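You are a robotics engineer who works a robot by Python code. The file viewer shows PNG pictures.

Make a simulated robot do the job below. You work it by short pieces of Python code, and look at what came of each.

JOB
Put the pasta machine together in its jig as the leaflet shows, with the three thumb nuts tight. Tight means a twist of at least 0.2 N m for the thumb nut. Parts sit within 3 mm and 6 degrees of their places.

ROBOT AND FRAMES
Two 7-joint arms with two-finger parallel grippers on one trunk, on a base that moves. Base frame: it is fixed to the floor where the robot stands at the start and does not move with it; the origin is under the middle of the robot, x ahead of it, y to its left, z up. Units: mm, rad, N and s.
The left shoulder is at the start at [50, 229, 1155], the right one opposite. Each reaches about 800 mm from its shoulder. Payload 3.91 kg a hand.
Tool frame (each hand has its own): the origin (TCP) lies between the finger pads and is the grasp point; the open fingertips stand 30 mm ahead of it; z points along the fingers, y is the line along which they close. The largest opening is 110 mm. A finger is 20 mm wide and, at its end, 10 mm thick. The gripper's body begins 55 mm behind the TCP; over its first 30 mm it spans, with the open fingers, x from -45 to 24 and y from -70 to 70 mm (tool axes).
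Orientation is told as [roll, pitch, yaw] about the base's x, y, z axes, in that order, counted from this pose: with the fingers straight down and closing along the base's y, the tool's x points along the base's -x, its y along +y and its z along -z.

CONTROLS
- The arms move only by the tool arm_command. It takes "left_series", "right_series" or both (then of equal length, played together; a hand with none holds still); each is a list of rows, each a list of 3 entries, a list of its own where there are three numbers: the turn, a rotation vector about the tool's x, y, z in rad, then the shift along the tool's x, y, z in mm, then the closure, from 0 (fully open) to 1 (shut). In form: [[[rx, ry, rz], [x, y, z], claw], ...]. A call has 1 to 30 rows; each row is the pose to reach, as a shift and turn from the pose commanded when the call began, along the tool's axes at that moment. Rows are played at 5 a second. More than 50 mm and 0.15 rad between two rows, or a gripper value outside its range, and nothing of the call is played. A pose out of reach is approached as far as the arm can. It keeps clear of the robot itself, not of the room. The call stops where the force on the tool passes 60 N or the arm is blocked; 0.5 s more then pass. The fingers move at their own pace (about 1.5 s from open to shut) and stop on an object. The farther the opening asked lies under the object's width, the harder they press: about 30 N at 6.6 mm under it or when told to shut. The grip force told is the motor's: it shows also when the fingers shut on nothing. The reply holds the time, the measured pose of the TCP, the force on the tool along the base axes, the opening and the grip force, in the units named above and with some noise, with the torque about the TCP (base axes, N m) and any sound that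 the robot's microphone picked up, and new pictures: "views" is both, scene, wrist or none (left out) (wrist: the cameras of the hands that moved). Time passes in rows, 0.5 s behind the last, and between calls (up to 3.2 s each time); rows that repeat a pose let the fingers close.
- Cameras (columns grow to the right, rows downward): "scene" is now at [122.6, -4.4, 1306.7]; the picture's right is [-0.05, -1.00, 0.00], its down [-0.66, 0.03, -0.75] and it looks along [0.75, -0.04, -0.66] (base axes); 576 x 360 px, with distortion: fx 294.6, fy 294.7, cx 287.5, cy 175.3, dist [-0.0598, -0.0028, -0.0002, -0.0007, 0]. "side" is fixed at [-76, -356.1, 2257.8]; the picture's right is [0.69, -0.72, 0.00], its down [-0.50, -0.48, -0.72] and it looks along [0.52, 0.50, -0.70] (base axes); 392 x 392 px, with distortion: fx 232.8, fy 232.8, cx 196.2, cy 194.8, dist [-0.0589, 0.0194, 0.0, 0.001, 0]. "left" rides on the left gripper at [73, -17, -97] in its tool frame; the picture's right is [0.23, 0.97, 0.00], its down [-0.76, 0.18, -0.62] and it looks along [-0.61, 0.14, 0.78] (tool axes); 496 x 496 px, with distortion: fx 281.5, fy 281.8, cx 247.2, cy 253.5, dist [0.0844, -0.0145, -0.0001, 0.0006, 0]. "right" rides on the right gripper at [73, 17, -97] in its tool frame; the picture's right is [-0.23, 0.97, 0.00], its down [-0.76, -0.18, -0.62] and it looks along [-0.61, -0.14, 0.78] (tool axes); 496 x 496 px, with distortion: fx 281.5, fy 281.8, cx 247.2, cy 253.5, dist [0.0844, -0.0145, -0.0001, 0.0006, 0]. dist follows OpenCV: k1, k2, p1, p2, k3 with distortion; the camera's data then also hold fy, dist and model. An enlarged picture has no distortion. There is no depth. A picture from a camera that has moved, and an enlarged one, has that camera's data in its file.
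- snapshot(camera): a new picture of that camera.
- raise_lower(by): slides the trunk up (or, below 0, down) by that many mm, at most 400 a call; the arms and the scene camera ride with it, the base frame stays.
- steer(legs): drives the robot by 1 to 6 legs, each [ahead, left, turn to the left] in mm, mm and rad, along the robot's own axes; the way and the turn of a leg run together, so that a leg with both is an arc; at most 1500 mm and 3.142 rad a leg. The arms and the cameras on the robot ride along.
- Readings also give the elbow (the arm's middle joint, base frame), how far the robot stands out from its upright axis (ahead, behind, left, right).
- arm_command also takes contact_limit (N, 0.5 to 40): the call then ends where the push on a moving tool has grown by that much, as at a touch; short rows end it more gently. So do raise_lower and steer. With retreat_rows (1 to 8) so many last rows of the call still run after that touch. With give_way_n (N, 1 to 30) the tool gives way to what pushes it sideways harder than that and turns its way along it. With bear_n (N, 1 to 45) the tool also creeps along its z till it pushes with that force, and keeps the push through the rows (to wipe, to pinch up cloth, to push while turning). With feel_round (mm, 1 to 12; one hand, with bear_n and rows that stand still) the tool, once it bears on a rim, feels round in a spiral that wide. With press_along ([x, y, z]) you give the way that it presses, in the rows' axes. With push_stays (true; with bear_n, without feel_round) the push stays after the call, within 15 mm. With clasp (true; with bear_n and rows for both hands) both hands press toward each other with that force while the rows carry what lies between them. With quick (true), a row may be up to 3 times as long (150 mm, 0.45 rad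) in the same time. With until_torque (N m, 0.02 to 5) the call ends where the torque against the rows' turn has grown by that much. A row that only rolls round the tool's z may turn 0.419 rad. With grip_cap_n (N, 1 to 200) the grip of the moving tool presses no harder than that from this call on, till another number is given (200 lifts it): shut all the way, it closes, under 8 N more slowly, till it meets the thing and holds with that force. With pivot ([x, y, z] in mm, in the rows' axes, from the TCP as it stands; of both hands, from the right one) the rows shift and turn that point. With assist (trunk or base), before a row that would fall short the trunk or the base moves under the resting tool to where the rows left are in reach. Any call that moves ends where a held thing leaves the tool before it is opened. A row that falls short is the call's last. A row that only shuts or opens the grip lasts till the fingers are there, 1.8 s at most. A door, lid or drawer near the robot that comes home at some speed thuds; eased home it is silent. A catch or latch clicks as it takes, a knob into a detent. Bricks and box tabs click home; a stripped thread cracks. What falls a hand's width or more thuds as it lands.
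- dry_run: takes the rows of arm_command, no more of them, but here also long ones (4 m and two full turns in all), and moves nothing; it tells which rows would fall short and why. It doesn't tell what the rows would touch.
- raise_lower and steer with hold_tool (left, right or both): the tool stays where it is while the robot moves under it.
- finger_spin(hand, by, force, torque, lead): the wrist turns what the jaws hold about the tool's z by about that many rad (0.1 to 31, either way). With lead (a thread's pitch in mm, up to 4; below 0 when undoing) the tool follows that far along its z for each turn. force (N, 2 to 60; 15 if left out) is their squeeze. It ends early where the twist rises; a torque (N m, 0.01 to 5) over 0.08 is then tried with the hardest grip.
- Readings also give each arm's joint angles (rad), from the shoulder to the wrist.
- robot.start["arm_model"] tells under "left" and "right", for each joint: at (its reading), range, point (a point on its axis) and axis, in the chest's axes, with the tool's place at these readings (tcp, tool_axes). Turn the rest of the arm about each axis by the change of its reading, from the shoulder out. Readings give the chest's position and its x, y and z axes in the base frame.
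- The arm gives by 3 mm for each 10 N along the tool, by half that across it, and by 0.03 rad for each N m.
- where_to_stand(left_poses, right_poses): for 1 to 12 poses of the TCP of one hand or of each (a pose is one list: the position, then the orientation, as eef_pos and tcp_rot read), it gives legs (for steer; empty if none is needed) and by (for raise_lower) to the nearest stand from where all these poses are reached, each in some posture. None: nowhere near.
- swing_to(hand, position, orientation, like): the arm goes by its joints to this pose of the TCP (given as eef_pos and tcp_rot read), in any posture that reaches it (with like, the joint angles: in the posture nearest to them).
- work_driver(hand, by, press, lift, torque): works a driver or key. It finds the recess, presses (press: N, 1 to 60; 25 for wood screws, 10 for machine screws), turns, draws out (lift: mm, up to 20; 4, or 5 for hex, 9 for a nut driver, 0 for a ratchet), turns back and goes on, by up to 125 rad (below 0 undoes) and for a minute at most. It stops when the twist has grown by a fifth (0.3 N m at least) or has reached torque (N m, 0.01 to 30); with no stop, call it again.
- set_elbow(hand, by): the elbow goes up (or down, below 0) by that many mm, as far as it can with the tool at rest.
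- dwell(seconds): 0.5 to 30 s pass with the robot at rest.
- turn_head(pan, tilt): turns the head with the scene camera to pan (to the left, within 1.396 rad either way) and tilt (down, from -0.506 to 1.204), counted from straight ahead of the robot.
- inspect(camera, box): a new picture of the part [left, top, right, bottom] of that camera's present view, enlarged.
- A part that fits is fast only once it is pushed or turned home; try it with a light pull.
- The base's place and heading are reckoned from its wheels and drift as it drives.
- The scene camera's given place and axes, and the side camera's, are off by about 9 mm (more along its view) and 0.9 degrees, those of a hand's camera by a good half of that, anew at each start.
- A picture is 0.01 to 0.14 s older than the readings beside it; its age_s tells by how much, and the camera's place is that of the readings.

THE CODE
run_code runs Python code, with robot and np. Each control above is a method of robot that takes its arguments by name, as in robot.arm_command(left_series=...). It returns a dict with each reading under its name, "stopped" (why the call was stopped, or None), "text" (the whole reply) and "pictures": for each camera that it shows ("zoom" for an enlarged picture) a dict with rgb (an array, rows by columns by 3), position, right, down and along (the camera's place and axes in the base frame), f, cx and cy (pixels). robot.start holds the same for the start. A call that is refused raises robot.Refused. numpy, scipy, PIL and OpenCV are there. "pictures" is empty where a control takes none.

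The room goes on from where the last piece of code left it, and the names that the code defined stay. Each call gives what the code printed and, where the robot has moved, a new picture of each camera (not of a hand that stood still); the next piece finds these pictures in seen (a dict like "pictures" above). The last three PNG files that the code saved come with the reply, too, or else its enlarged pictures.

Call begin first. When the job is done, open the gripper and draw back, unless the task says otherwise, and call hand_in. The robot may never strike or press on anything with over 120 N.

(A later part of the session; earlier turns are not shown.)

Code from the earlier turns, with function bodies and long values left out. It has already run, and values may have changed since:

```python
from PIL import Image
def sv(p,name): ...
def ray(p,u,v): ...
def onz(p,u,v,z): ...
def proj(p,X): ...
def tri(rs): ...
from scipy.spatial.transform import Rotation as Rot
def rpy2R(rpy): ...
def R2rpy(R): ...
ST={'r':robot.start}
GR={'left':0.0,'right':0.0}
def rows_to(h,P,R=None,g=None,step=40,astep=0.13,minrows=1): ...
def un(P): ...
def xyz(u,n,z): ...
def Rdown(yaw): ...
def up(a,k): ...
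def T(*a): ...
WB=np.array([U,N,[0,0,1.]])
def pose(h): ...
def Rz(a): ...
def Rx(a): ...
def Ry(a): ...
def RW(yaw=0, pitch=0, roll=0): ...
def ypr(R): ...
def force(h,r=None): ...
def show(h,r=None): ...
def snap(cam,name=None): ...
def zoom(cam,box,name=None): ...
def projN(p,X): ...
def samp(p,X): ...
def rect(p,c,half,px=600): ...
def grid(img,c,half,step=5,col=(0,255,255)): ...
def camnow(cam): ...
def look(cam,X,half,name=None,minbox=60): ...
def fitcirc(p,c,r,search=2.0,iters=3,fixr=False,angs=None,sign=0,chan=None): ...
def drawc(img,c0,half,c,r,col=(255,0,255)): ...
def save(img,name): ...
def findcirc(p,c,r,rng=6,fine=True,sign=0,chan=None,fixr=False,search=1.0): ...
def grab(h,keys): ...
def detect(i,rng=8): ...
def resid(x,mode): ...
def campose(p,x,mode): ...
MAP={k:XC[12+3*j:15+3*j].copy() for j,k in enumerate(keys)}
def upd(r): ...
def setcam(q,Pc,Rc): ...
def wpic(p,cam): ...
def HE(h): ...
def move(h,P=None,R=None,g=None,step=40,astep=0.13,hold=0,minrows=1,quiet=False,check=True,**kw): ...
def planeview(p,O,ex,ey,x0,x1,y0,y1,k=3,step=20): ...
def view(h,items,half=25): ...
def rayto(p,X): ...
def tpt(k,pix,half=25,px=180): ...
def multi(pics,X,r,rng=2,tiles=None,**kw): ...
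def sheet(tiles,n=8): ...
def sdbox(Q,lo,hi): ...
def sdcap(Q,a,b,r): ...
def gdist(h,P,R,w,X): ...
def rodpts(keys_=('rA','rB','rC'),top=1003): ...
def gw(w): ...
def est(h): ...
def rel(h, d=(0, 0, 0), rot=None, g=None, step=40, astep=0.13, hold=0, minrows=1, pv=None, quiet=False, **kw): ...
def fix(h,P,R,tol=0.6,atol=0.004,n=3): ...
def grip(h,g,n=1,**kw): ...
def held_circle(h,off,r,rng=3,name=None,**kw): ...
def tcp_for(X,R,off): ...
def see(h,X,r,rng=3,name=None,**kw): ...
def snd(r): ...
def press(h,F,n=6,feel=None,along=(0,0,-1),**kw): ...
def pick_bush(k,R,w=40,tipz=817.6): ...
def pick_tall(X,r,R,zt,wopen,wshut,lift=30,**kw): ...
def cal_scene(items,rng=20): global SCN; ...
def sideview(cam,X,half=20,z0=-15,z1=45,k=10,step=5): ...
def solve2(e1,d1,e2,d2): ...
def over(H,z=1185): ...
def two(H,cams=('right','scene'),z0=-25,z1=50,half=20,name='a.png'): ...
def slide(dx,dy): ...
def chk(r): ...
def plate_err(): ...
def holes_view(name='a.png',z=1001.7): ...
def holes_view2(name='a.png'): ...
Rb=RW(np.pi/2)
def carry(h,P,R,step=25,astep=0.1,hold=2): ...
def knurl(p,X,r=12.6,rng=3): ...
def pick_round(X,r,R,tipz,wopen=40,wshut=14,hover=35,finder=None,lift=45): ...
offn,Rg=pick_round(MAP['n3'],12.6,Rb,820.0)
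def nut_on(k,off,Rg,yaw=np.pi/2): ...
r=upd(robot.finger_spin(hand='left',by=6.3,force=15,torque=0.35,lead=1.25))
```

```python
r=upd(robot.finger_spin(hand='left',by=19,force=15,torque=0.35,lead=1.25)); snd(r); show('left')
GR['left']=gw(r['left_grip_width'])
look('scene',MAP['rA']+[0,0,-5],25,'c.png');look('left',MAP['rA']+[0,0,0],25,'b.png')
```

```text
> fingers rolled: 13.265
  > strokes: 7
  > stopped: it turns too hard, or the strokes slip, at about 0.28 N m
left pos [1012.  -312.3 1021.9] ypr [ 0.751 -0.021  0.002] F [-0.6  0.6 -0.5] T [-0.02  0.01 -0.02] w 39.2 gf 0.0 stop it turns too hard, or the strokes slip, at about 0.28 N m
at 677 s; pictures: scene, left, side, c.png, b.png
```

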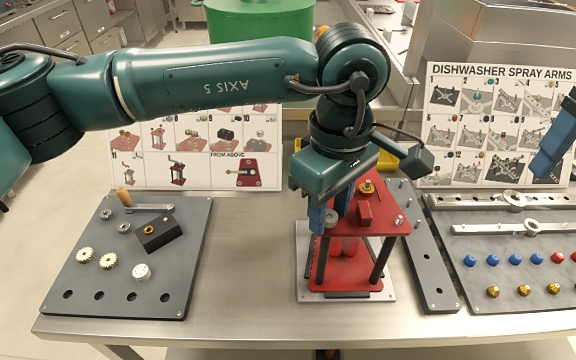

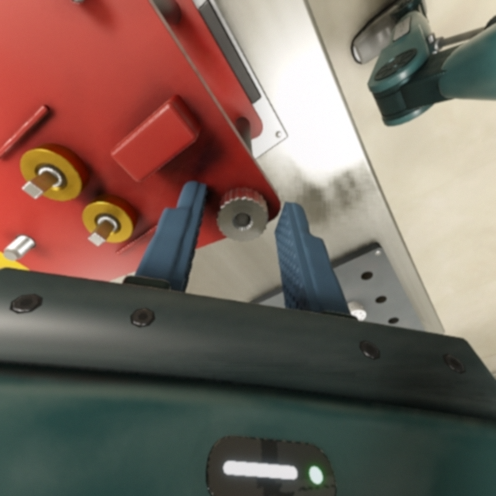

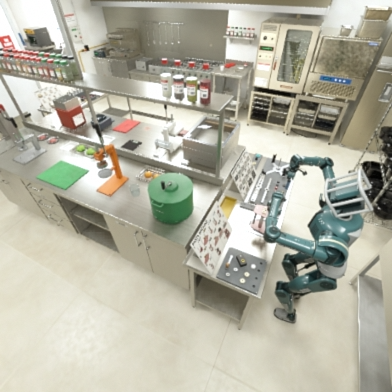

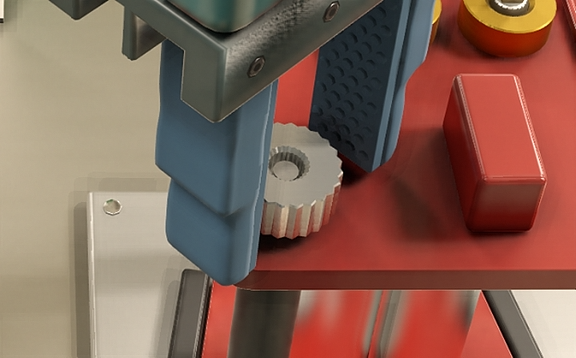

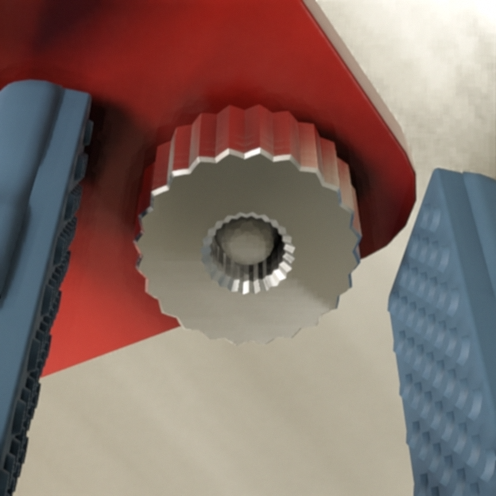

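```python
rel('left',[0,0,65],step=8,contact_limit=5)
move('left',[700,-260,1085],Rb)
offn,Rg=pick_round(MAP['n2'],12.6,Rb,820.0)
nut_on('rB',offn,Rg)
look('left',MAP['rB']+[0,0,8],25,'b.png');look('scene',MAP['rB']+[0,0,0],25,'c.png')
```

```text
left pos [1011.8 -312.8 1087.2] ypr [ 0.751 -0.021  0.004] F [-0.4  0.  -0.2] T [ 0.02 -0.01 -0.04] w 39.2 gf 0.1 stop None
left pos [ 698.7 -257.6 1083.9] ypr [ 1.568 -0.005  0.003] F [-0.   0.3 -0.4] T [-0.04  0.    0.  ] w 39.2 gf 0.0 stop None
left pos [ 615.9 -209.4  980.3] ypr [ 1.573  0.003 -0.001] F [-0.5 -0.3 -1.2] T [-0.04  0.02  0.  ] w 39.2 gf 0.1 stop None
left pos [ 614.8 -203.7  885.6] ypr [ 1.563  0.004 -0.002] F [-0.4 -0.3 -0.4] T [-0.03  0.01  0.  ] w 39.2 gf 0.0 stop None
seen [ 614.7 -205.3  831.9]
left pos [ 613.  -205.4  850. ] ypr [ 1.574 -0.008 -0.003] F [ 0.1 -0.3 -0.1] T [-0.02 -0.02  0.02] w 39.2 gf 0.1 stop None
rel [  1.4    0.53 -18.15] [ 1.574 -0.007 -0.002]
left pos [ 615.7 -206.4  850.1] ypr [ 1.574 -0.008 -0.003] F [-0.8  0.7  0.3] T [0.01 0.01 0.  ] w 25.1 gf 30.3 stop None
off [-0.88 -0.06 18.13] [ 1.574 -0.006 -0.003]
left pos [ 613.8 -205.3  861.5] ypr [ 1.574 -0.008 -0.003] F [-1.5  0.5 -0.6] T [ 0.04 -0.01 -0.04] w 25.1 gf 29.2 stop None
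left pos [ 616.  -204.8  895. ] ypr [ 1.574 -0.008 -0.003] F [-0.6 -1.  -0.5] T [-0.03 -0.02  0.02] w 25.1 gf 30.1 stop None
held [-1.18 -0.76 18.13]
left pos [ 617.7 -205.3 1090.8] ypr [ 1.574 -0.008 -0.003] F [-0.1  0.3  0. ] T [ 0.01 -0.   -0.01] w 25.1 gf 29.7 stop None
left pos [1110.9 -309.6 1085.8] ypr [ 1.573 -0.008 -0.003] F [ 0.6 -0.3 -1. ] T [-0.03  0.02  0.  ] w 25.1 gf 30.1 stop None
left pos [1112.  -313.3 1063.2] ypr [ 1.569  0.001 -0.001] F [-0.1  0.8 -0.8] T [-0.    0.02 -0.03] w 25.1 gf 29.9 stop None
see [1112.06 -312.72 1001.8 ] 2.98 1.0 d [ 0.06 -1.02  0.  ]
d [  1.17   0.02 -43.57] [ 1.569  0.    -0.001]
see [1112.4  -312.24 1001.8 ] 2.99 0.88 d [ 0.4  -0.54  0.  ]
d [ -0.48   0.04 -43.86] [ 1.569  0.    -0.001]
left pos [1114.8 -312.4 1041.5] ypr [ 1.569 -0.001 -0.001] F [-0.2 -0.3 -0.4] T [-0.01 -0.01 -0.03] w 25.1 gf 29.7 stop None
left pos [1113.5 -313.1 1031.9] ypr [ 1.569  0.001 -0.001] F [-0.2  0.2 -0.4] T [0.03 0.02 0.02] w 25.1 gf 30.3 stop stopped in row 11 (left hand): the force on the tool changed by as much as was asked; the commanded pose now lies on the row's line, as far along as the tool got
  > stopped in row 11 (left hand): the force on the tool changed by as much as was asked; the commanded pose now lies on the row's line, as far along as the tool got
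nut top [1112.  -312.4 1013.8]
at 705 s; pictures: scene, left, side, a.png, b.png, c.png
```

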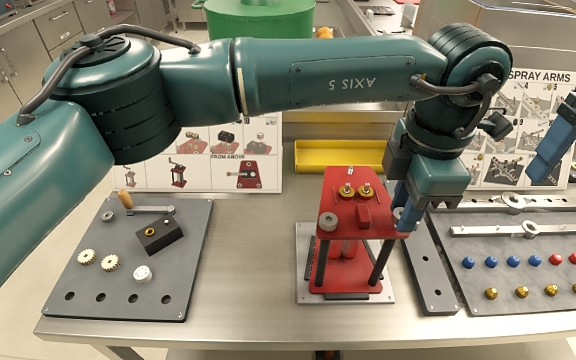

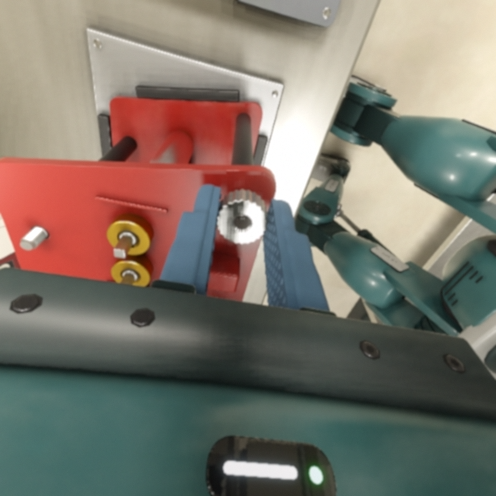

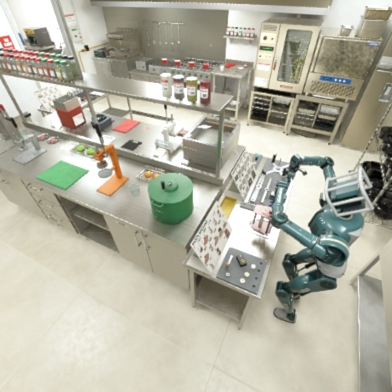

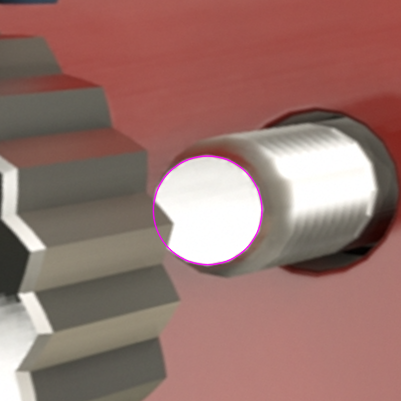

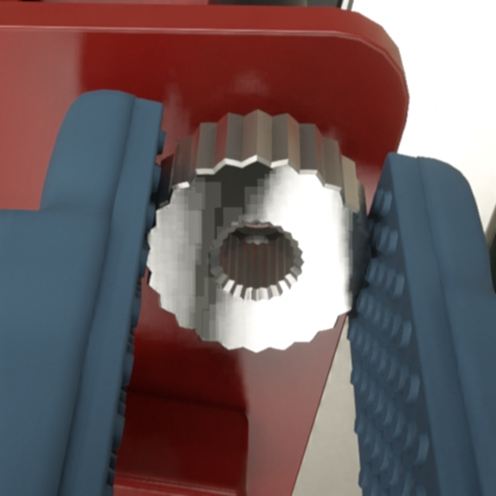

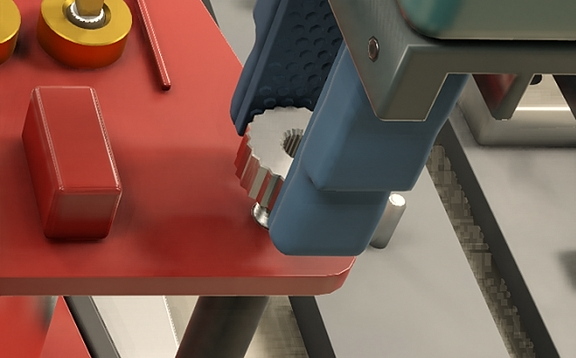

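```python
r=press('left',8,6,feel=2)
P,R=est('left'); print('nut top',(P+R@offn).round(1))
look('left',MAP['rB']+[0,0,8],25,'b.png');look('scene',MAP['rB']+[0,0,0],25,'c.png')
```

```text
left pos [1113.1 -312.9 1025.1] ypr [ 1.552  0.001 -0.002] F [-3.8  2.4  7.6] T [0.01 0.05 0.04] w 25.0 gf 29.9 stop None
  > the left tool went since the first touch: [0.1, 0.1, -0.7]
nut top [1111.7 -312.2 1007.1]
at 722 s; pictures: scene, left, side, b.png, c.png
```

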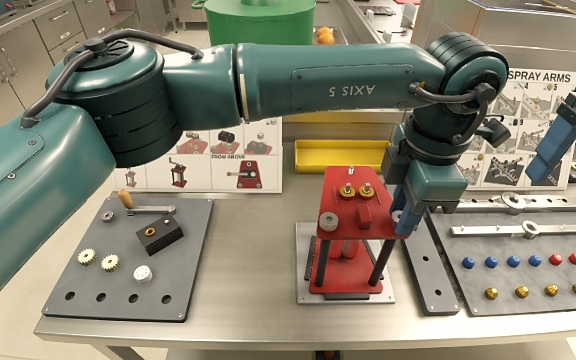

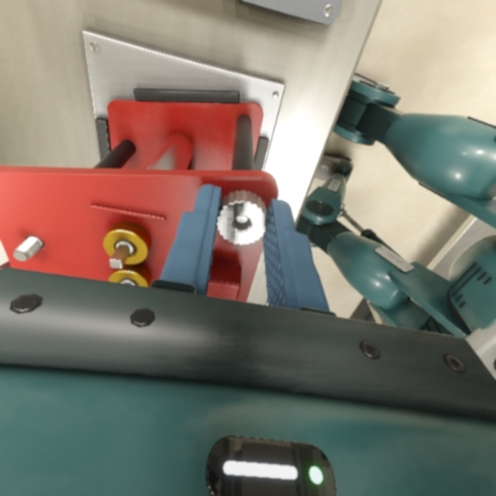

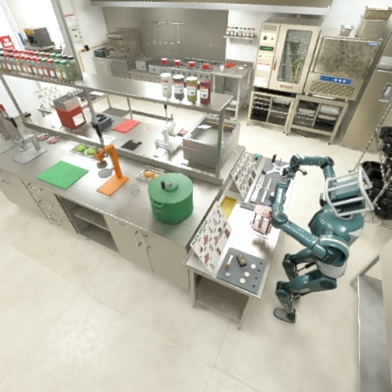

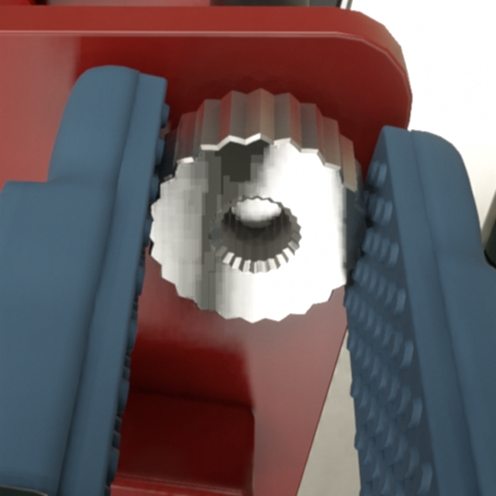

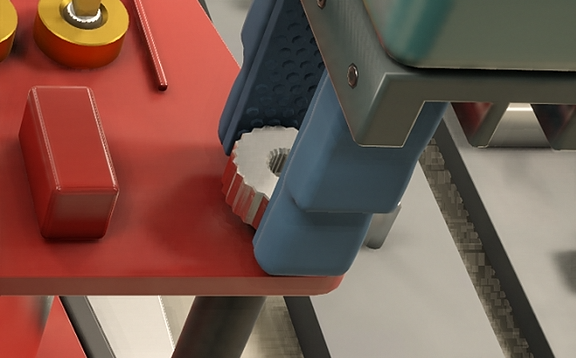

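```python
move('right',[1400,-400,1150],RW())
def unload(h,fz=1.0):
    upd(robot.dwell(seconds=0.6)); F=WB@np.array(ST['r'][h+'_mean force']); print('mean F',F.round(1))
    rel(h,[0.15*F[0],0.15*F[1],0.3*max(F[2]-fz,0)],hold=2)
def centre_on_nut(X):
    for i in range(3):
        c=knurl(look('left',X,22),X); P,R=est('left'); o=R.T@(c-P); print('nut in tool',o.round(2))
        d=R@np.array([o[0]+0.3,o[1]+0.4,0])
        if np.linalg.norm(d)<0.55: break
        rel('left',[d[0],d[1],0],hold=2,quiet=True)
def spin(by=31,torque=0.35):
    r=upd(robot.finger_spin(hand='left',by=by,force=15,torque=torque,lead=1.25)); snd(r); show('left'); GR['left']=gw(r['left_grip_width']); return r
unload('left')
grip('left',gw(36),2)
centre_on_nut([*MAP['rB'][:2],1007.3])
spin(26)
look('left',MAP['rB']+[0,0,0],25,'b.png');look('scene',MAP['rB']+[0,0,-5],25,'c.png')
```

```text
Traceback (most recent call last):
  File "code89", line 2, in <module>
    move('right',[1400,-400,1150],RW())
    ~~~~^^^^^^^^^^^^^^^^^^^^^^^^^^^^^^^
  File "code26", line 9, in move
    if 'every row is in reach' not in t: raise Exception(t)
                                         ^^^^^^^^^^^^^^^^^^
Exception: right hand would fall short: row 4 (row 4: joint 1, 6 at its end (1 is at the shoulder); short by 20.0 mm and 0.0 rad; another posture of the arm reaches the last pose; with assist the robot looks for a place from which the rows are in reach)
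at 722 s; pictures: scene, side
```

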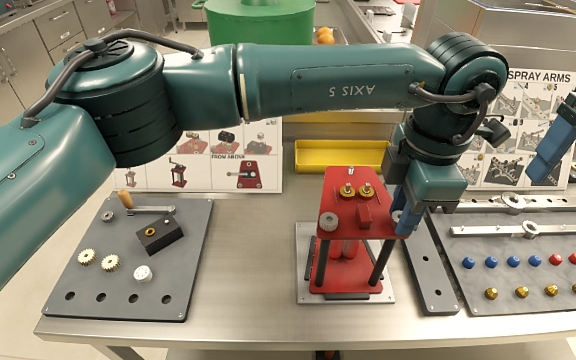

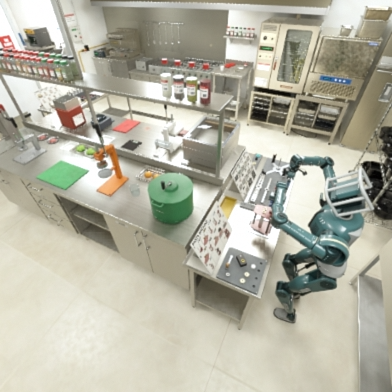

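```python
def unload(h,fz=1.0):
    upd(robot.dwell(seconds=0.6)); F=WB@np.array(ST['r'][h+'_mean force']); print('mean F',F.round(1))
    rel(h,[0.15*F[0],0.15*F[1],0.3*max(F[2]-fz,0)],hold=2)
def centre_on_nut(X):
    X=np.array(X,float)
    for i in range(3):
        c=knurl(look('left',X,22),X); P,R=est('left'); o=R.T@(c-P); print('nut in tool',o.round(2))
        d=R@np.array([o[0]+0.3,o[1]+0.4,0])
        if np.linalg.norm(d)<0.55: break
        rel('left',[d[0],d[1],0],hold=2,quiet=True)
def spin(by=31,torque=0.35):
    r=upd(robot.finger_spin(hand='left',by=by,force=15,torque=torque,lead=1.25)); snd(r); show('left'); GR['left']=gw(r['left_grip_width']); return r
unload('left')
grip('left',gw(36),2)
move('right',[1365,-310,1130],RW(-0.3))
centre_on_nut([*MAP['rB'][:2],1007.3])
spin(26)
look('left',MAP['rB']+[0,0,0],25,'b.png');look('scene',MAP['rB']+[0,0,-5],25,'c.png')
```

```text
mean F [-3.7  1.7  6.5]
left pos [1113.2 -312.8 1025.1] ypr [ 1.565  0.002 -0.001] F [-3.2 -0.2  5.2] T [-0.06  0.09 -0.05] w 25.0 gf 30.4 stop None
left pos [1113.2 -313.  1025.2] ypr [ 1.565  0.002 -0.001] F [ 0.7 -0.3 -0.9] T [-0.02 -0.04 -0.04] w 35.9 gf 0.0 stop None
right pos [1366.2 -309.4 1129.5] ypr [-0.3    0.001 -0.001] F [ 0.4 -0.3 -0.1] T [-0.01  0.   -0.02] w 110.1 gf 0.0 stop None
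nut in tool [-1.61 -0.15 17.36]
nut in tool [ 0.36 -1.65 14.7 ]
nut in tool [-1.14  0.14 14.73]
  > fingers rolled: 18.867
  > strokes: 9
  > stopped: it turns too hard, or the strokes slip, at about 0.24 N m
left pos [1112.6 -312.9 1018.3] ypr [ 1.206 -0.003 -0.004] F [-0.6 -0.4  0.6] T [ 0.02  0.03 -0.02] w 39.3 gf 0.1 stop it turns too hard, or the strokes slip, at about 0.24 N m
at 804 s; pictures: scene, right, left, side, b.png, c.png
```

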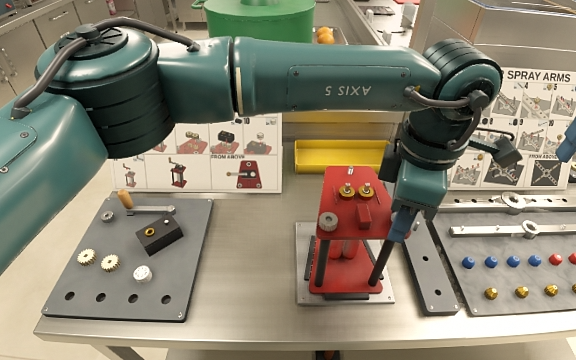

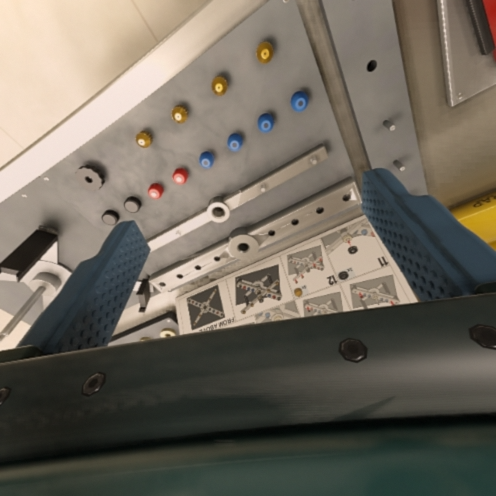

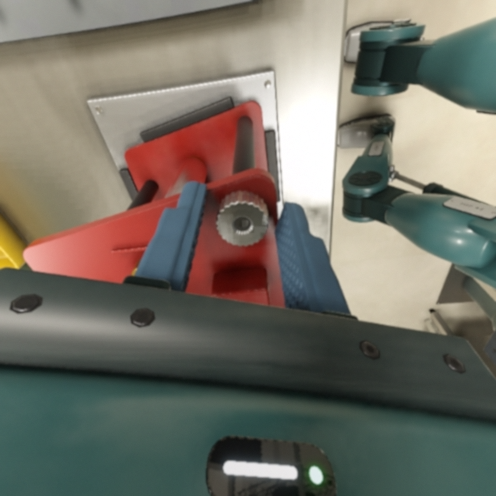

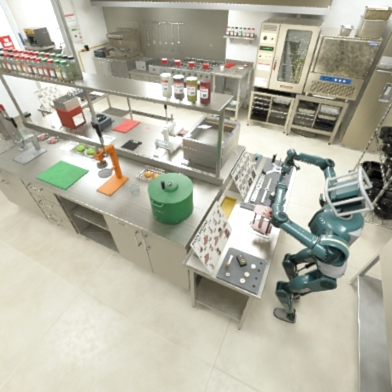

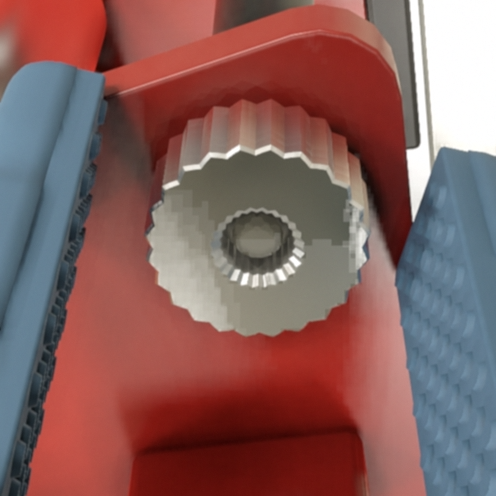

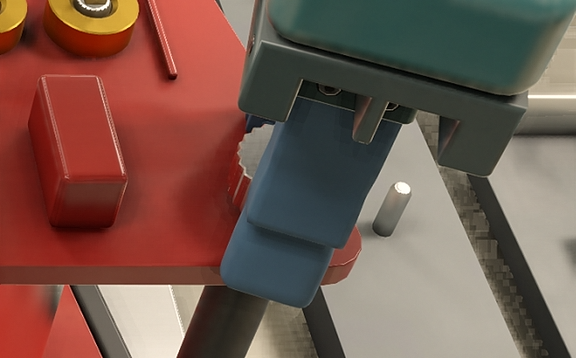

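```python
rel('left',[0,0,70],step=8,contact_limit=5)
move('left',[700,-260,1085],Rb)
offn,Rg=pick_round(MAP['n1'],12.6,Rb,820.0)
chk(rel('left',[30,-60,100],step=25))
nut_on('rC',offn,Rg)
look('left',MAP['rC']+[0,0,8],25,'b.png');look('scene',MAP['rC']+[0,0,0],25,'c.png')
```

```text
left pos [1111.4 -312.3 1087.9] ypr [ 1.206 -0.003 -0.004] F [ 0.1  0.6 -0.3] T [ 0.01  0.05 -0.01] w 39.3 gf 0.1 stop None
left pos [ 699.4 -259.8 1085.7] ypr [ 1.567 -0.008 -0.001] F [-0.5 -0.1 -0.4] T [-0.03 -0.03 -0.01] w 39.3 gf 0.0 stop None
left pos [ 558.9 -172.   978.8] ypr [1.57  0.004 0.004] F [ 0.1 -0.3  0.2] T [-0.01 -0.03 -0.04] w 39.3 gf 0.0 stop None
left pos [ 560.  -172.9  886.3] ypr [ 1.569  0.008 -0.006] F [ 0.  -1.   0.3] T [ 0.01  0.04 -0.02] w 39.3 gf 0.1 stop None
seen [ 559.6 -172.1  832. ]
left pos [ 560.  -170.1  849. ] ypr [ 1.569 -0.001  0.002] F [-0.4 -0.1  0.5] T [0.03 0.02 0.01] w 39.3 gf 0.1 stop None
rel [  1.18  -0.69 -17.37] [ 1.57  -0.001  0.003]
left pos [ 559.3 -170.6  849.1] ypr [ 1.569 -0.001  0.002] F [-0.1 -1.   0.7] T [ 0.01 -0.   -0.01] w 23.9 gf 29.1 stop None
off [-0.63 -0.48 17.64] [ 1.57  -0.001  0.002]
left pos [ 560.4 -171.8  861.7] ypr [ 1.569 -0.001  0.002] F [ 1.1 -1.  -0.2] T [-0.02 -0.02  0.01] w 23.9 gf 29.1 stop None
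left pos [ 560.  -171.   895.3] ypr [ 1.569 -0.001  0.004] F [ 0.2  0.4 -1.7] T [0.02 0.   0.05] w 23.9 gf 29.1 stop None
held [-0.83 -0.48 17.64]
left pos [ 588.3 -231.5  994.9] ypr [ 1.569 -0.001  0.002] F [-0.6 -0.2 -0.5] T [0.03 0.02 0.01] w 23.9 gf 29.5 stop None
left pos [ 590.8 -231.6 1090.3] ypr [ 1.569 -0.001  0.002] F [ 0.4  0.2 -0.8] T [-0.02 -0.04  0.02] w 23.9 gf 29.2 stop None
left pos [1059.3 -198.2 1093.3] ypr [ 1.573 -0.009  0.001] F [-0.4  0.5 -0.2] T [ 0.   -0.02  0.02] w 23.9 gf 28.9 stop None
left pos [1061.4 -198.1 1061.4] ypr [1.572 0.    0.002] F [-0.4  0.  -1. ] T [ 0.02 -0.02 -0.01] w 23.9 gf 29.6 stop None
see [1061.39 -198.33 1001.8 ] 2.98 1.0 d [0.59 0.77 0.  ]
d [  1.36  -0.34 -42.2 ] [1.572 0.    0.002]
see [1062.26 -197.98 1001.8 ] 3.0 0.84 d [1.46 1.12 0.  ]
d [ -0.19   0.07 -42.29] [1.572 0.    0.002]
left pos [1063.9 -199.1 1039.8] ypr [ 1.571 -0.     0.002] F [ 0.2  0.9 -0.6] T [0.03 0.02 0.01] w 23.9 gf 28.9 stop None
left pos [1062.2 -198.3 1024.9] ypr [1.572 0.    0.002] F [0.4 0.9 1.3] T [-0.03  0.02  0.01] w 23.6 gf 26.9 stop stopped in row 16 (left hand): the force on the tool changed by as much as was asked; the commanded pose now lies on the row's line, as far along as the tool got
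  > stopped in row 16 (left hand): the force on the tool changed by as much as was asked; the commanded pose now lies on the row's line, as far along as the tool got
nut top [1061.1 -198.2 1007.6]
at 833 s; pictures: scene, left, side, a.png, b.png, c.png
```

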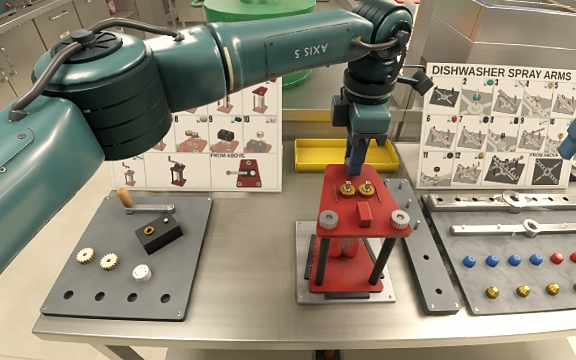

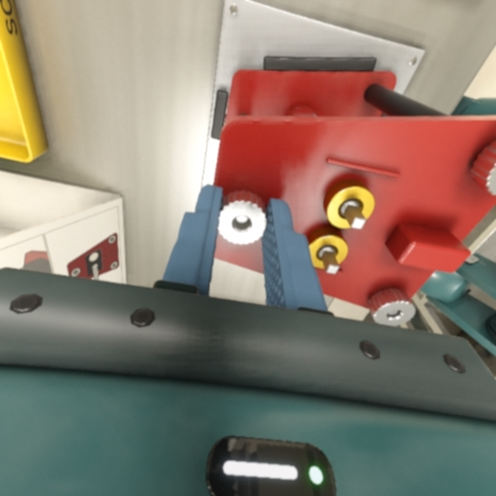

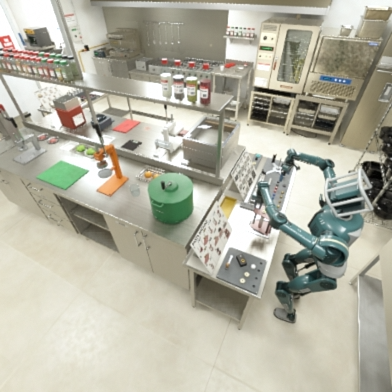

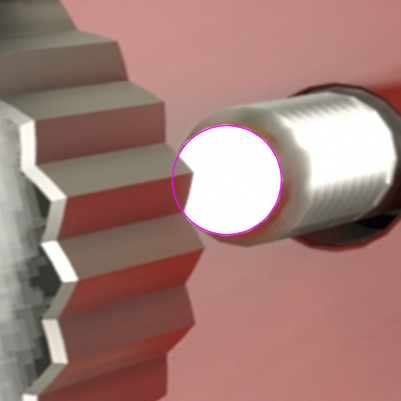

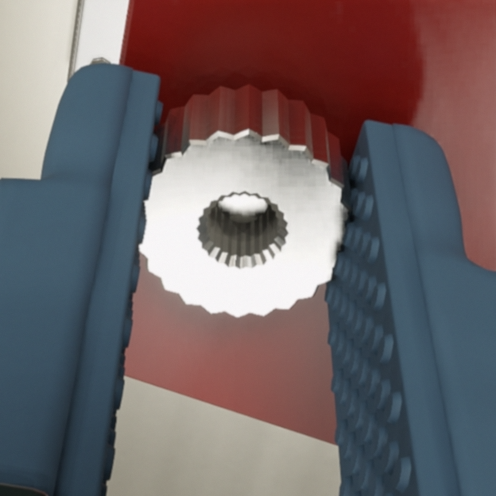

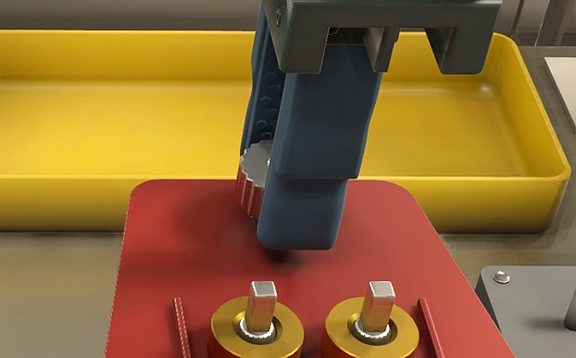

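```python
spin(26)
def twist_test(X,total=0.5,stepa=0.05,limit=0.42):
    X=np.array(X,float)
    upd(robot.dwell(seconds=1.0)); T0=force('left')[1][2]
    grip('left',1.0,3)
    p0=look('left',X,20); out=[]
    for i in range(int(total/stepa)):
        r=upd(robot.arm_command(left_series=[[[0,0,stepa],[0,0,0],1.0]]*2))
        F,Tq=force('left'); out.append((round(ypr(pose('left')[1])[0],3),round(Tq[2],2),r['left_grip_width'],r['left_gripper_force'],F.round(0).tolist())); snd(r)
        if abs(Tq[2])>limit: break
    for o in out: print(o)
    p1=look('left',X,20)
    save(np.hstack([rect(p0,X,16,480),rect(p1,X,16,480)]),'a.png')
P,R=est('left'); print(P,ypr(R))
```

```text
> fingers rolled: 19.199
  > strokes: 9
  > stopped: it turns too hard, or the strokes slip, at about 0.27 N m
left pos [1061.2 -197.4 1021.3] ypr [0.896 0.008 0.002] F [-0.4 -0.1  0.7] T [-0.   -0.01 -0.02] w 37.6 gf 0.1 stop it turns too hard, or the strokes slip, at about 0.27 N m
[1061.219 -197.868 1021.774] [0.897 0.008 0.002]
at 907 s; pictures: scene, left, side
```

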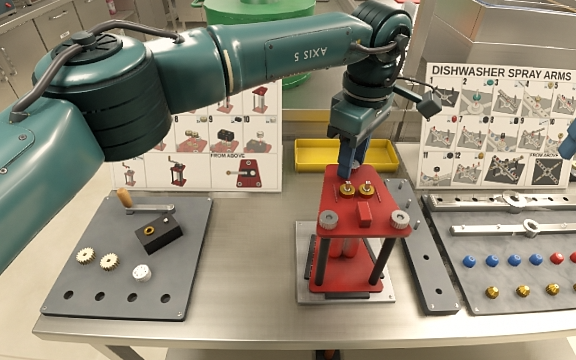

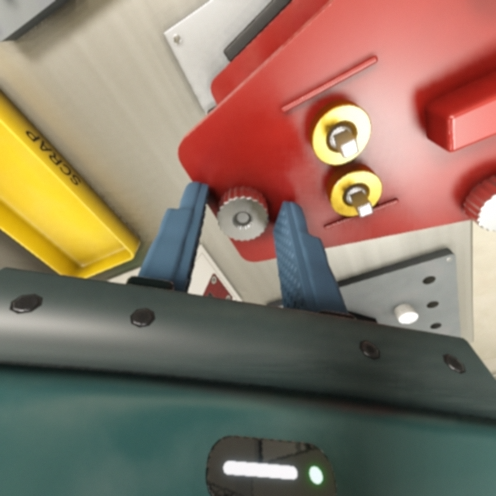

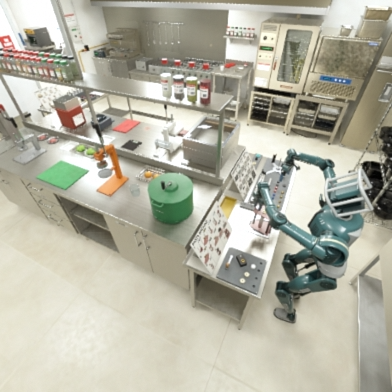

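```python
XN=lambda k: np.array([*MAP[k][:2],1004.2])
centre_on_nut(XN('rC'))
twist_test(XN('rC'),total=0.4,stepa=0.03,limit=0.35)
```

```text
nut in tool [ 1.34 -0.44 17.56]
nut in tool [-0.88 -0.59 18.58]
nut in tool [ 0.3   0.23 17.84]
left pos [1061.9 -198.9 1022.2] ypr [0.899 0.009 0.003] F [-0.1  0.7  1.9] T [ 0.02 -0.05  0.05] w 23.5 gf 30.5 stop None
(np.float64(0.875), np.float64(0.28), 23.3, 29.7, [-0.0, -0.0, 0.0])
(np.float64(0.847), np.float64(0.28), 23.3, 29.9, [1.0, -1.0, 0.0])
(np.float64(0.816), np.float64(0.35), 23.5, 29.7, [0.0, 0.0, -0.0])
(np.float64(0.787), np.float64(0.37), 23.5, 30.2, [-0.0, -0.0, -0.0])
at 913 s; pictures: scene, left, side, a.png
```

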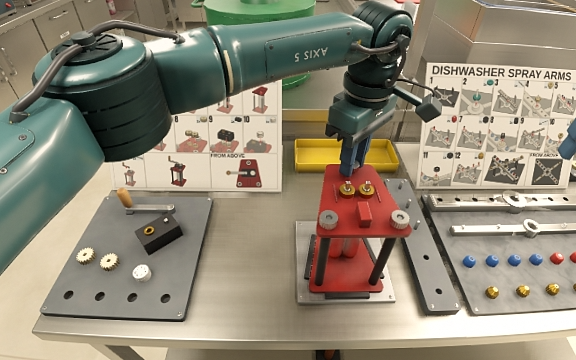

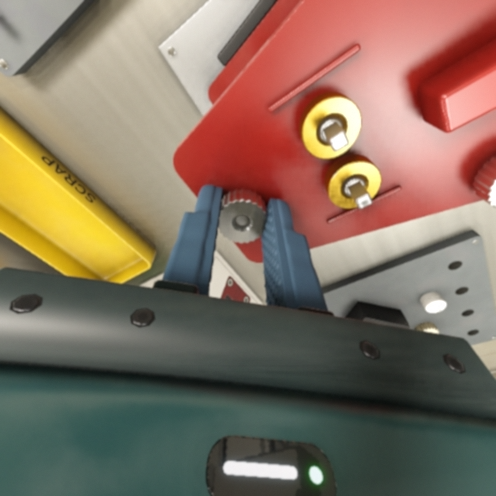

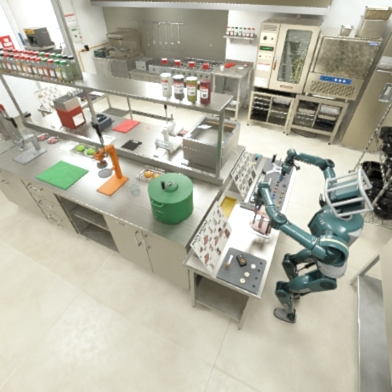

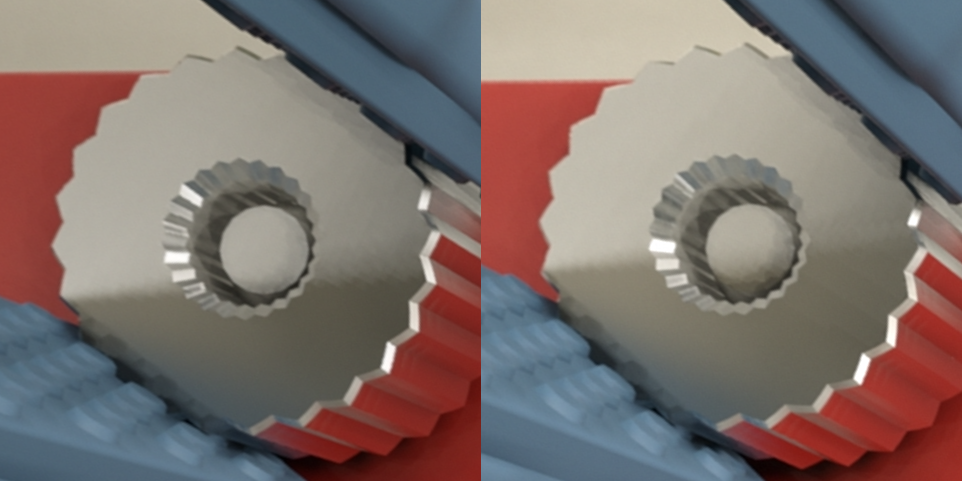

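```python
def release_twist():
    upd(robot.arm_command(left_series=[[[0,0,-0.01],[0,0,0],1.0]]*2)); grip('left',gw(38),2)
    rel('left',[0,0,45],step=8,contact_limit=5)
release_twist()
for k in['rA','rB']:
    X=XN(k); Rt=RW(1.7)
    move('left',[X[0],X[1],1068],Rt,hold=2)
    c=knurl(look('left',X,22),X); P,R=est('left')
    chk(rel('left',[c[0]-P[0],c[1]-P[1],0],Rot.from_matrix(Rt@R.T).as_rotvec(),hold=1,quiet=True))
    chk(rel('left',[0,0,1022-P[2]],step=5,contact_limit=4,hold=1))
    centre_on_nut(X)
    twist_test(X,total=0.6,stepa=0.03,limit=0.35)
    Image.open('a.png').save(k+'.png')
    release_twist()
```

```text
left pos [1061.8 -199.1 1022.2] ypr [0.783 0.008 0.001] F [ 0.3 -0.3  0.6] T [0.03 0.   0.  ] w 38.4 gf 0.0 stop None
left pos [1061.8 -200.2 1066.6] ypr [0.783 0.008 0.001] F [ 0.1 -0.3  0.1] T [ 0.02  0.   -0.04] w 38.4 gf 0.0 stop None
left pos [1011.6 -312.3 1067.2] ypr [1.703 0.004 0.003] F [ 0.2  0.3 -0.6] T [ 0.01 -0.    0.03] w 38.4 gf 0.1 stop None
left pos [1013.1 -312.1 1022.3] ypr [1.699 0.    0.   ] F [0.1 0.2 1. ] T [-0.01 -0.01  0.02] w 38.4 gf 0.1 stop None
nut in tool [-0.42  0.23 18.35]
nut in tool [-0.6   0.28 18.35]
nut in tool [-0.47 -0.99 18.22]
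left pos [1012.2 -313.4 1022.2] ypr [1.7   0.    0.002] F [ 0.3 -2.6  0.1] T [-0.03 -0.   -0.01] w 24.4 gf 29.9 stop None
(np.float64(1.674), np.float64(0.0), 24.4, 29.8, [1.0, -2.0, -0.0])
(np.float64(1.637), np.float64(-0.01), 23.9, 29.9, [1.0, -3.0, 0.0])
(np.float64(1.607), np.float64(-0.06), 23.6, 30.0, [0.0, -2.0, -0.0])
(np.float64(1.575), np.float64(-0.06), 23.2, 29.9, [1.0, -3.0, -0.0])
(np.float64(1.556), np.float64(0.11), 23.2, 30.3, [1.0, -3.0, -0.0])
(np.float64(1.526), np.float64(0.23), 23.1, 30.2, [1.0, -1.0, -1.0])
(np.float64(1.499), np.float64(0.25), 23.1, 29.8, [0.0, -0.0, 0.0])
(np.float64(1.471), np.float64(0.25), 23.1, 29.7, [0.0, 0.0, -0.0])
(np.float64(1.439), np.float64(0.2), 23.1, 30.2, [-0.0, -3.0, 0.0])
(np.float64(1.41), np.float64(0.27), 23.1, 30.3, [-1.0, -3.0, 1.0])
(np.float64(1.376), np.float64(0.22), 23.1, 30.3, [-1.0, -4.0, 0.0])
(np.float64(1.347), np.float64(0.24), 23.1, 29.8, [-0.0, -1.0, 0.0])
(np.float64(1.321), np.float64(0.23), 23.1, 29.8, [0.0, -1.0, 0.0])
(np.float64(1.289), np.float64(0.3), 23.1, 29.6, [1.0, -0.0, 0.0])
(np.float64(1.258), np.float64(0.29), 23.1, 29.7, [-0.0, -1.0, 0.0])
(np.float64(1.227), np.float64(0.31), 23.1, 29.8, [-1.0, -1.0, -1.0])
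(np.float64(1.199), np.float64(0.23), 23.1, 30.0, [0.0, -1.0, 0.0])
(np.float64(1.169), np.float64(0.26), 23.1, 30.1, [0.0, -3.0, 0.0])
(np.float64(1.139), np.float64(0.32), 23.1, 29.8, [0.0, -2.0, 0.0])
(np.float64(1.11), np.float64(0.32), 23.1, 29.7, [0.0, -2.0, 1.0])
left pos [1012.7 -310.9 1022.3] ypr [1.104 0.002 0.001] F [0.1 0.7 0.1] T [-0.02  0.02  0.04] w 38.4 gf 0.1 stop None
left pos [1012.3 -311.8 1068.2] ypr [1.104 0.    0.001] F [ 0.2 -0.2  0.7] T [-0.01 -0.02 -0.02] w 38.4 gf 0.0 stop None
left pos [1112.3 -311.6 1066.7] ypr [1.702 0.    0.   ] F [ 0.6  0.1 -0.9] T [-0.02  0.01  0.03] w 38.4 gf 0.0 stop None
left pos [1111.8 -310.9 1022.5] ypr [ 1.7   -0.002 -0.   ] F [-0.8  0.7 -0.2] T [-0.    0.02  0.  ] w 38.4 gf 0.1 stop None
nut in tool [-0.37  0.76 17.97]
nut in tool [-0.07 -0.39 18.55]
left pos [1112.6 -312.2 1022.8] ypr [ 1.7   -0.002 -0.   ] F [-1.3 -0.   0. ] T [-0.01 -0.02 -0.01] w 24.7 gf 30.3 stop None
(np.float64(1.681), np.float64(0.2), 24.7, 29.8, [2.0, 0.0, 2.0])
(np.float64(1.651), np.float64(0.18), 24.7, 30.4, [-0.0, -0.0, 3.0])
(np.float64(1.621), np.float64(0.2), 24.7, 29.8, [0.0, -0.0, 2.0])
(np.float64(1.59), np.float64(0.15), 24.7, 30.0, [-0.0, -0.0, -1.0])
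(np.float64(1.559), np.float64(0.16), 24.7, 29.7, [-0.0, 0.0, 2.0])
(np.float64(1.53), np.float64(0.22), 24.7, 30.0, [1.0, 0.0, 0.0])
(np.float64(1.498), np.float64(0.16), 24.7, 30.1, [0.0, 0.0, 4.0])
(np.float64(1.468), np.float64(0.16), 24.7, 29.7, [0.0, 0.0, 3.0])
(np.float64(1.439), np.float64(0.18), 24.7, 29.6, [-0.0, 0.0, 3.0])
(np.float64(1.407), np.float64(0.21), 24.7, 29.7, [1.0, -0.0, 3.0])
(np.float64(1.377), np.float64(0.2), 24.7, 30.4, [1.0, -1.0, 3.0])
(np.float64(1.35), np.float64(0.17), 24.7, 29.9, [0.0, -0.0, 2.0])
(np.float64(1.319), np.float64(0.22), 24.7, 30.0, [-0.0, -1.0, 2.0])
(np.float64(1.289), np.float64(0.24), 24.7, 29.9, [1.0, -1.0, 3.0])
(np.float64(1.26), np.float64(0.21), 24.7, 29.9, [-1.0, -3.0, 2.0])
(np.float64(1.229), np.float64(0.25), 24.7, 30.5, [0.0, -0.0, 2.0])
(np.float64(1.199), np.float64(0.22), 24.7, 29.8, [-1.0, -3.0, 3.0])
(np.float64(1.171), np.float64(0.25), 24.7, 29.7, [-0.0, -1.0, 3.0])
(np.float64(1.142), np.float64(0.27), 24.7, 29.7, [-0.0, -0.0, 2.0])
(np.float64(1.11), np.float64(0.3), 24.7, 30.1, [1.0, -0.0, 3.0])
left pos [1111.3 -312.9 1021.6] ypr [1.106 0.001 0.   ] F [-0.3 -0.7  0.3] T [ 0.    0.   -0.01] w 37.5 gf 0.0 stop None
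left pos [1111.4 -312.4 1068. ] ypr [1.106 0.001 0.   ] F [-0.7  0.5 -0.2] T [ 0.    0.04 -0.01] w 37.5 gf 0.0 stop None
at 961 s; pictures: scene, left, side, rA.png, a.png, rB.png
```

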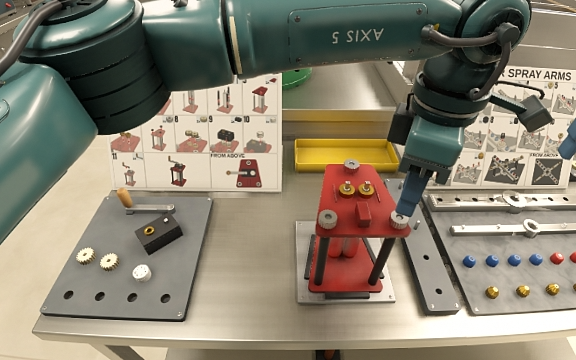

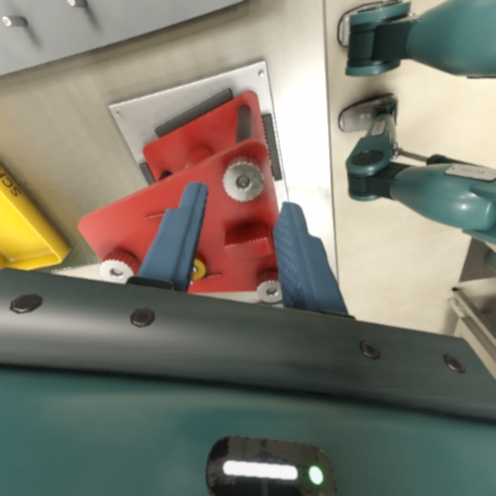

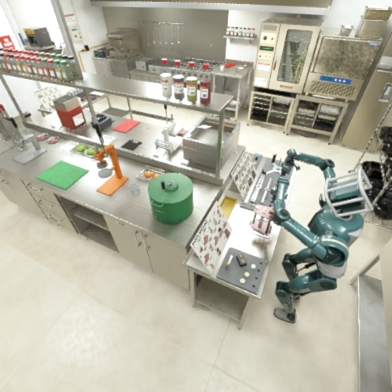

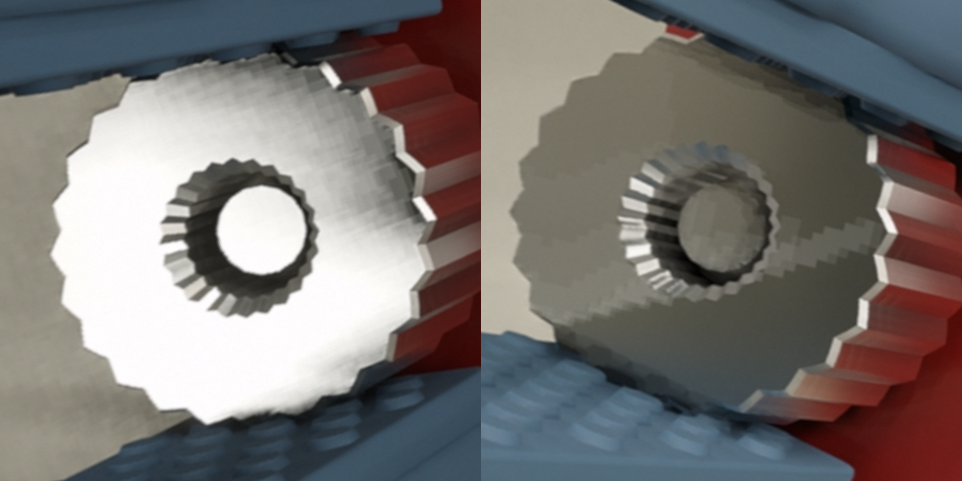

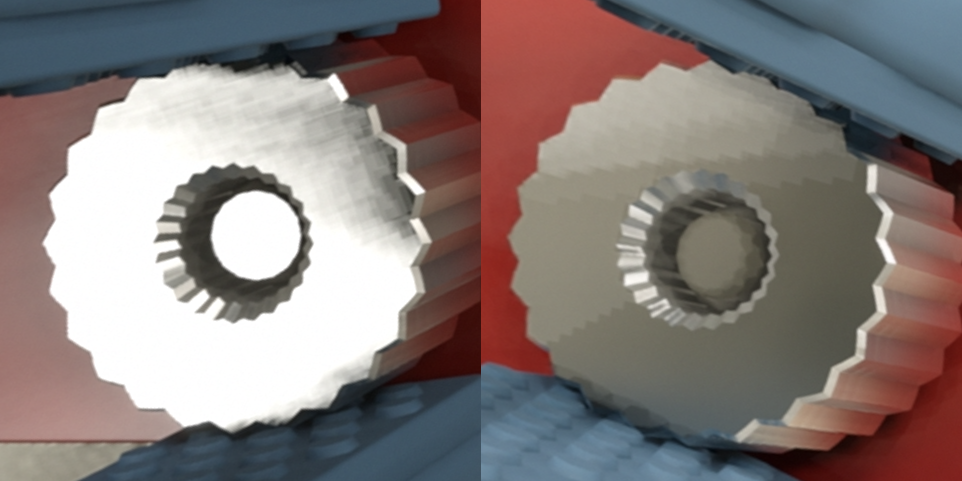

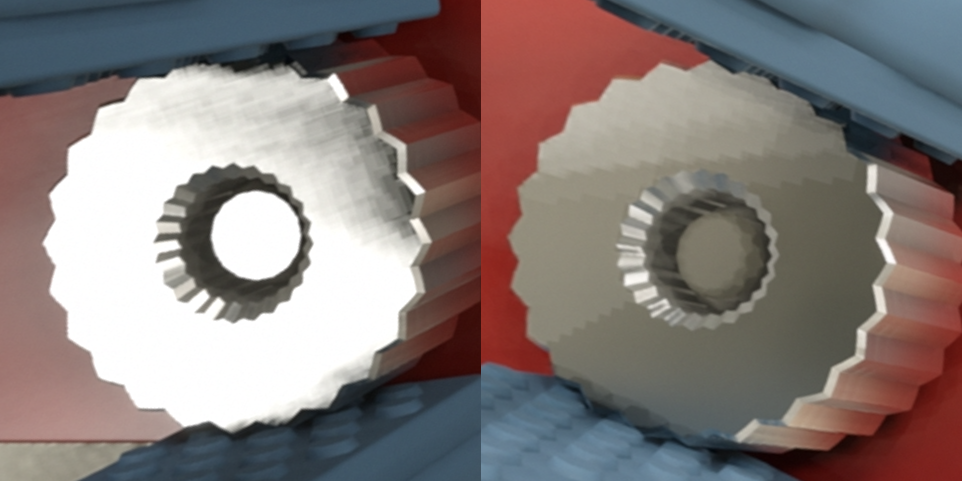

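```python
def tighten(k,target=0.34,maxa=0.75):
    X=XN(k); Rt=RW(1.7)
    move('left',[X[0],X[1],1068],Rt,hold=2,quiet=True)
    c=knurl(look('left',X,22),X); P,R=est('left')
    chk(rel('left',[c[0]-P[0],c[1]-P[1],0],Rot.from_matrix(Rt@R.T).as_rotvec(),hold=1,quiet=True))
    chk(rel('left',[0,0,1022-P[2]],step=5,contact_limit=4,hold=1,quiet=True))
    centre_on_nut(X); grip('left',1.0,3); out=[]
    for i in range(int(maxa/0.025)):
        r=upd(robot.arm_command(left_series=[[[0,0,0.025],[0,0,0],1.0]]*2)); snd(r); out.append(float(force('left')[1][2]))
        if len(out)>=4 and np.mean(out[-4:])>target or out[-1]>0.5: break
    print(k,np.round(out,2),r['left_grip_width'])
    release_twist()
for k in['rB','rA','rC']: tighten(k)
move('left',[1045,-265,1120],RW(0,-0.1),g=0,hold=2)
look('scene',[1061,-260,990],90,'b.png')
X=np.array([1061,-253,1012.]);p=look('left',X,30); save(grid(rect(p,X,25,1000),X,25,5),'a.png')
```

```text
nut in tool [-0.34 -0.11 18.55]
left pos [1111.9 -311.2 1022.6] ypr [ 1.699 -0.002 -0.   ] F [-0.1 -0.8  0.4] T [-0.04  0.    0.  ] w 24.8 gf 29.7 stop None
rB [ 0.15  0.09  0.12  0.04  0.07  0.06 -0.02  0.01  0.02 -0.04 -0.01  0.13  0.15  0.26  0.24  0.27  0.22  0.32  0.22  0.21  0.21  0.32  0.3   0.27
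  0.3   0.3   0.3   0.28  0.32  0.31] 23.5
left pos [1112.1 -311.4 1022. ] ypr [ 0.957 -0.005  0.001] F [ 0.  -0.3  0.5] T [0. 0. 0.] w 38.5 gf 0.1 stop None
left pos [1111.8 -312.8 1067.7] ypr [ 0.953 -0.005  0.002] F [-0.1  0.  -0.1] T [-0.02 -0.04 -0.01] w 38.5 gf 0.1 stop None
nut in tool [ 1.11 -0.21 16.69]
nut in tool [ 0.12 -0.14 16.55]
left pos [1012.9 -312.8 1020. ] ypr [ 1.703 -0.001 -0.003] F [ 0.3 -1.2  0.3] T [-0.03  0.01 -0.02] w 24.4 gf 30.1 stop None
rA [ 0.3   0.29  0.21  0.24  0.33  0.3   0.28  0.27  0.24  0.24  0.27  0.25  0.21  0.2   0.22  0.13  0.13  0.14  0.13  0.06  0.07  0.03  0.    0.05
 -0.02  0.   -0.08  0.07  0.15  0.21] 23.4
left pos [1011.7 -310.3 1021.6] ypr [0.964 0.004 0.003] F [-0.1 -0.2  0.1] T [ 0.03 -0.02  0.02] w 38.2 gf 0.0 stop None
left pos [1011.7 -310.8 1066.8] ypr [0.964 0.004 0.003] F [-0.4  0.5 -1.3] T [ 0.01 -0.01  0.  ] w 38.2 gf 0.1 stop None
nut in tool [ 0.57 -0.24 17.99]
nut in tool [ 0.08 -0.5  17.35]
left pos [1061.4 -197.5 1021.2] ypr [1.701 0.006 0.005] F [ 1.4 -0.2  0.4] T [ 0.01 -0.   -0.05] w 23.5 gf 30.3 stop None
rC [-0.07  0.08  0.2   0.26  0.33  0.29  0.35  0.29  0.31  0.38  0.3   0.29  0.32  0.32  0.33  0.39  0.36] 23.5
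left pos [1062.4 -198.  1021.8] ypr [1.285 0.005 0.004] F [-0.7 -0.3  0. ] T [0.02 0.   0.  ] w 38.3 gf 0.1 stop None
left pos [1063.7 -196.7 1066.5] ypr [1.284 0.008 0.004] F [-0.2  0.8 -0.1] T [-0.02 -0.03  0.  ] w 38.3 gf 0.1 stop None
left pos [1043.7 -265.6 1120.8] ypr [ 0.002 -0.101 -0.005] F [-0.5  0.4  0.2] T [ 0.01  0.01 -0.03] w 109.9 gf 0.1 stop None
at 1036 s; pictures: scene, left, side, b.png, a.png
```

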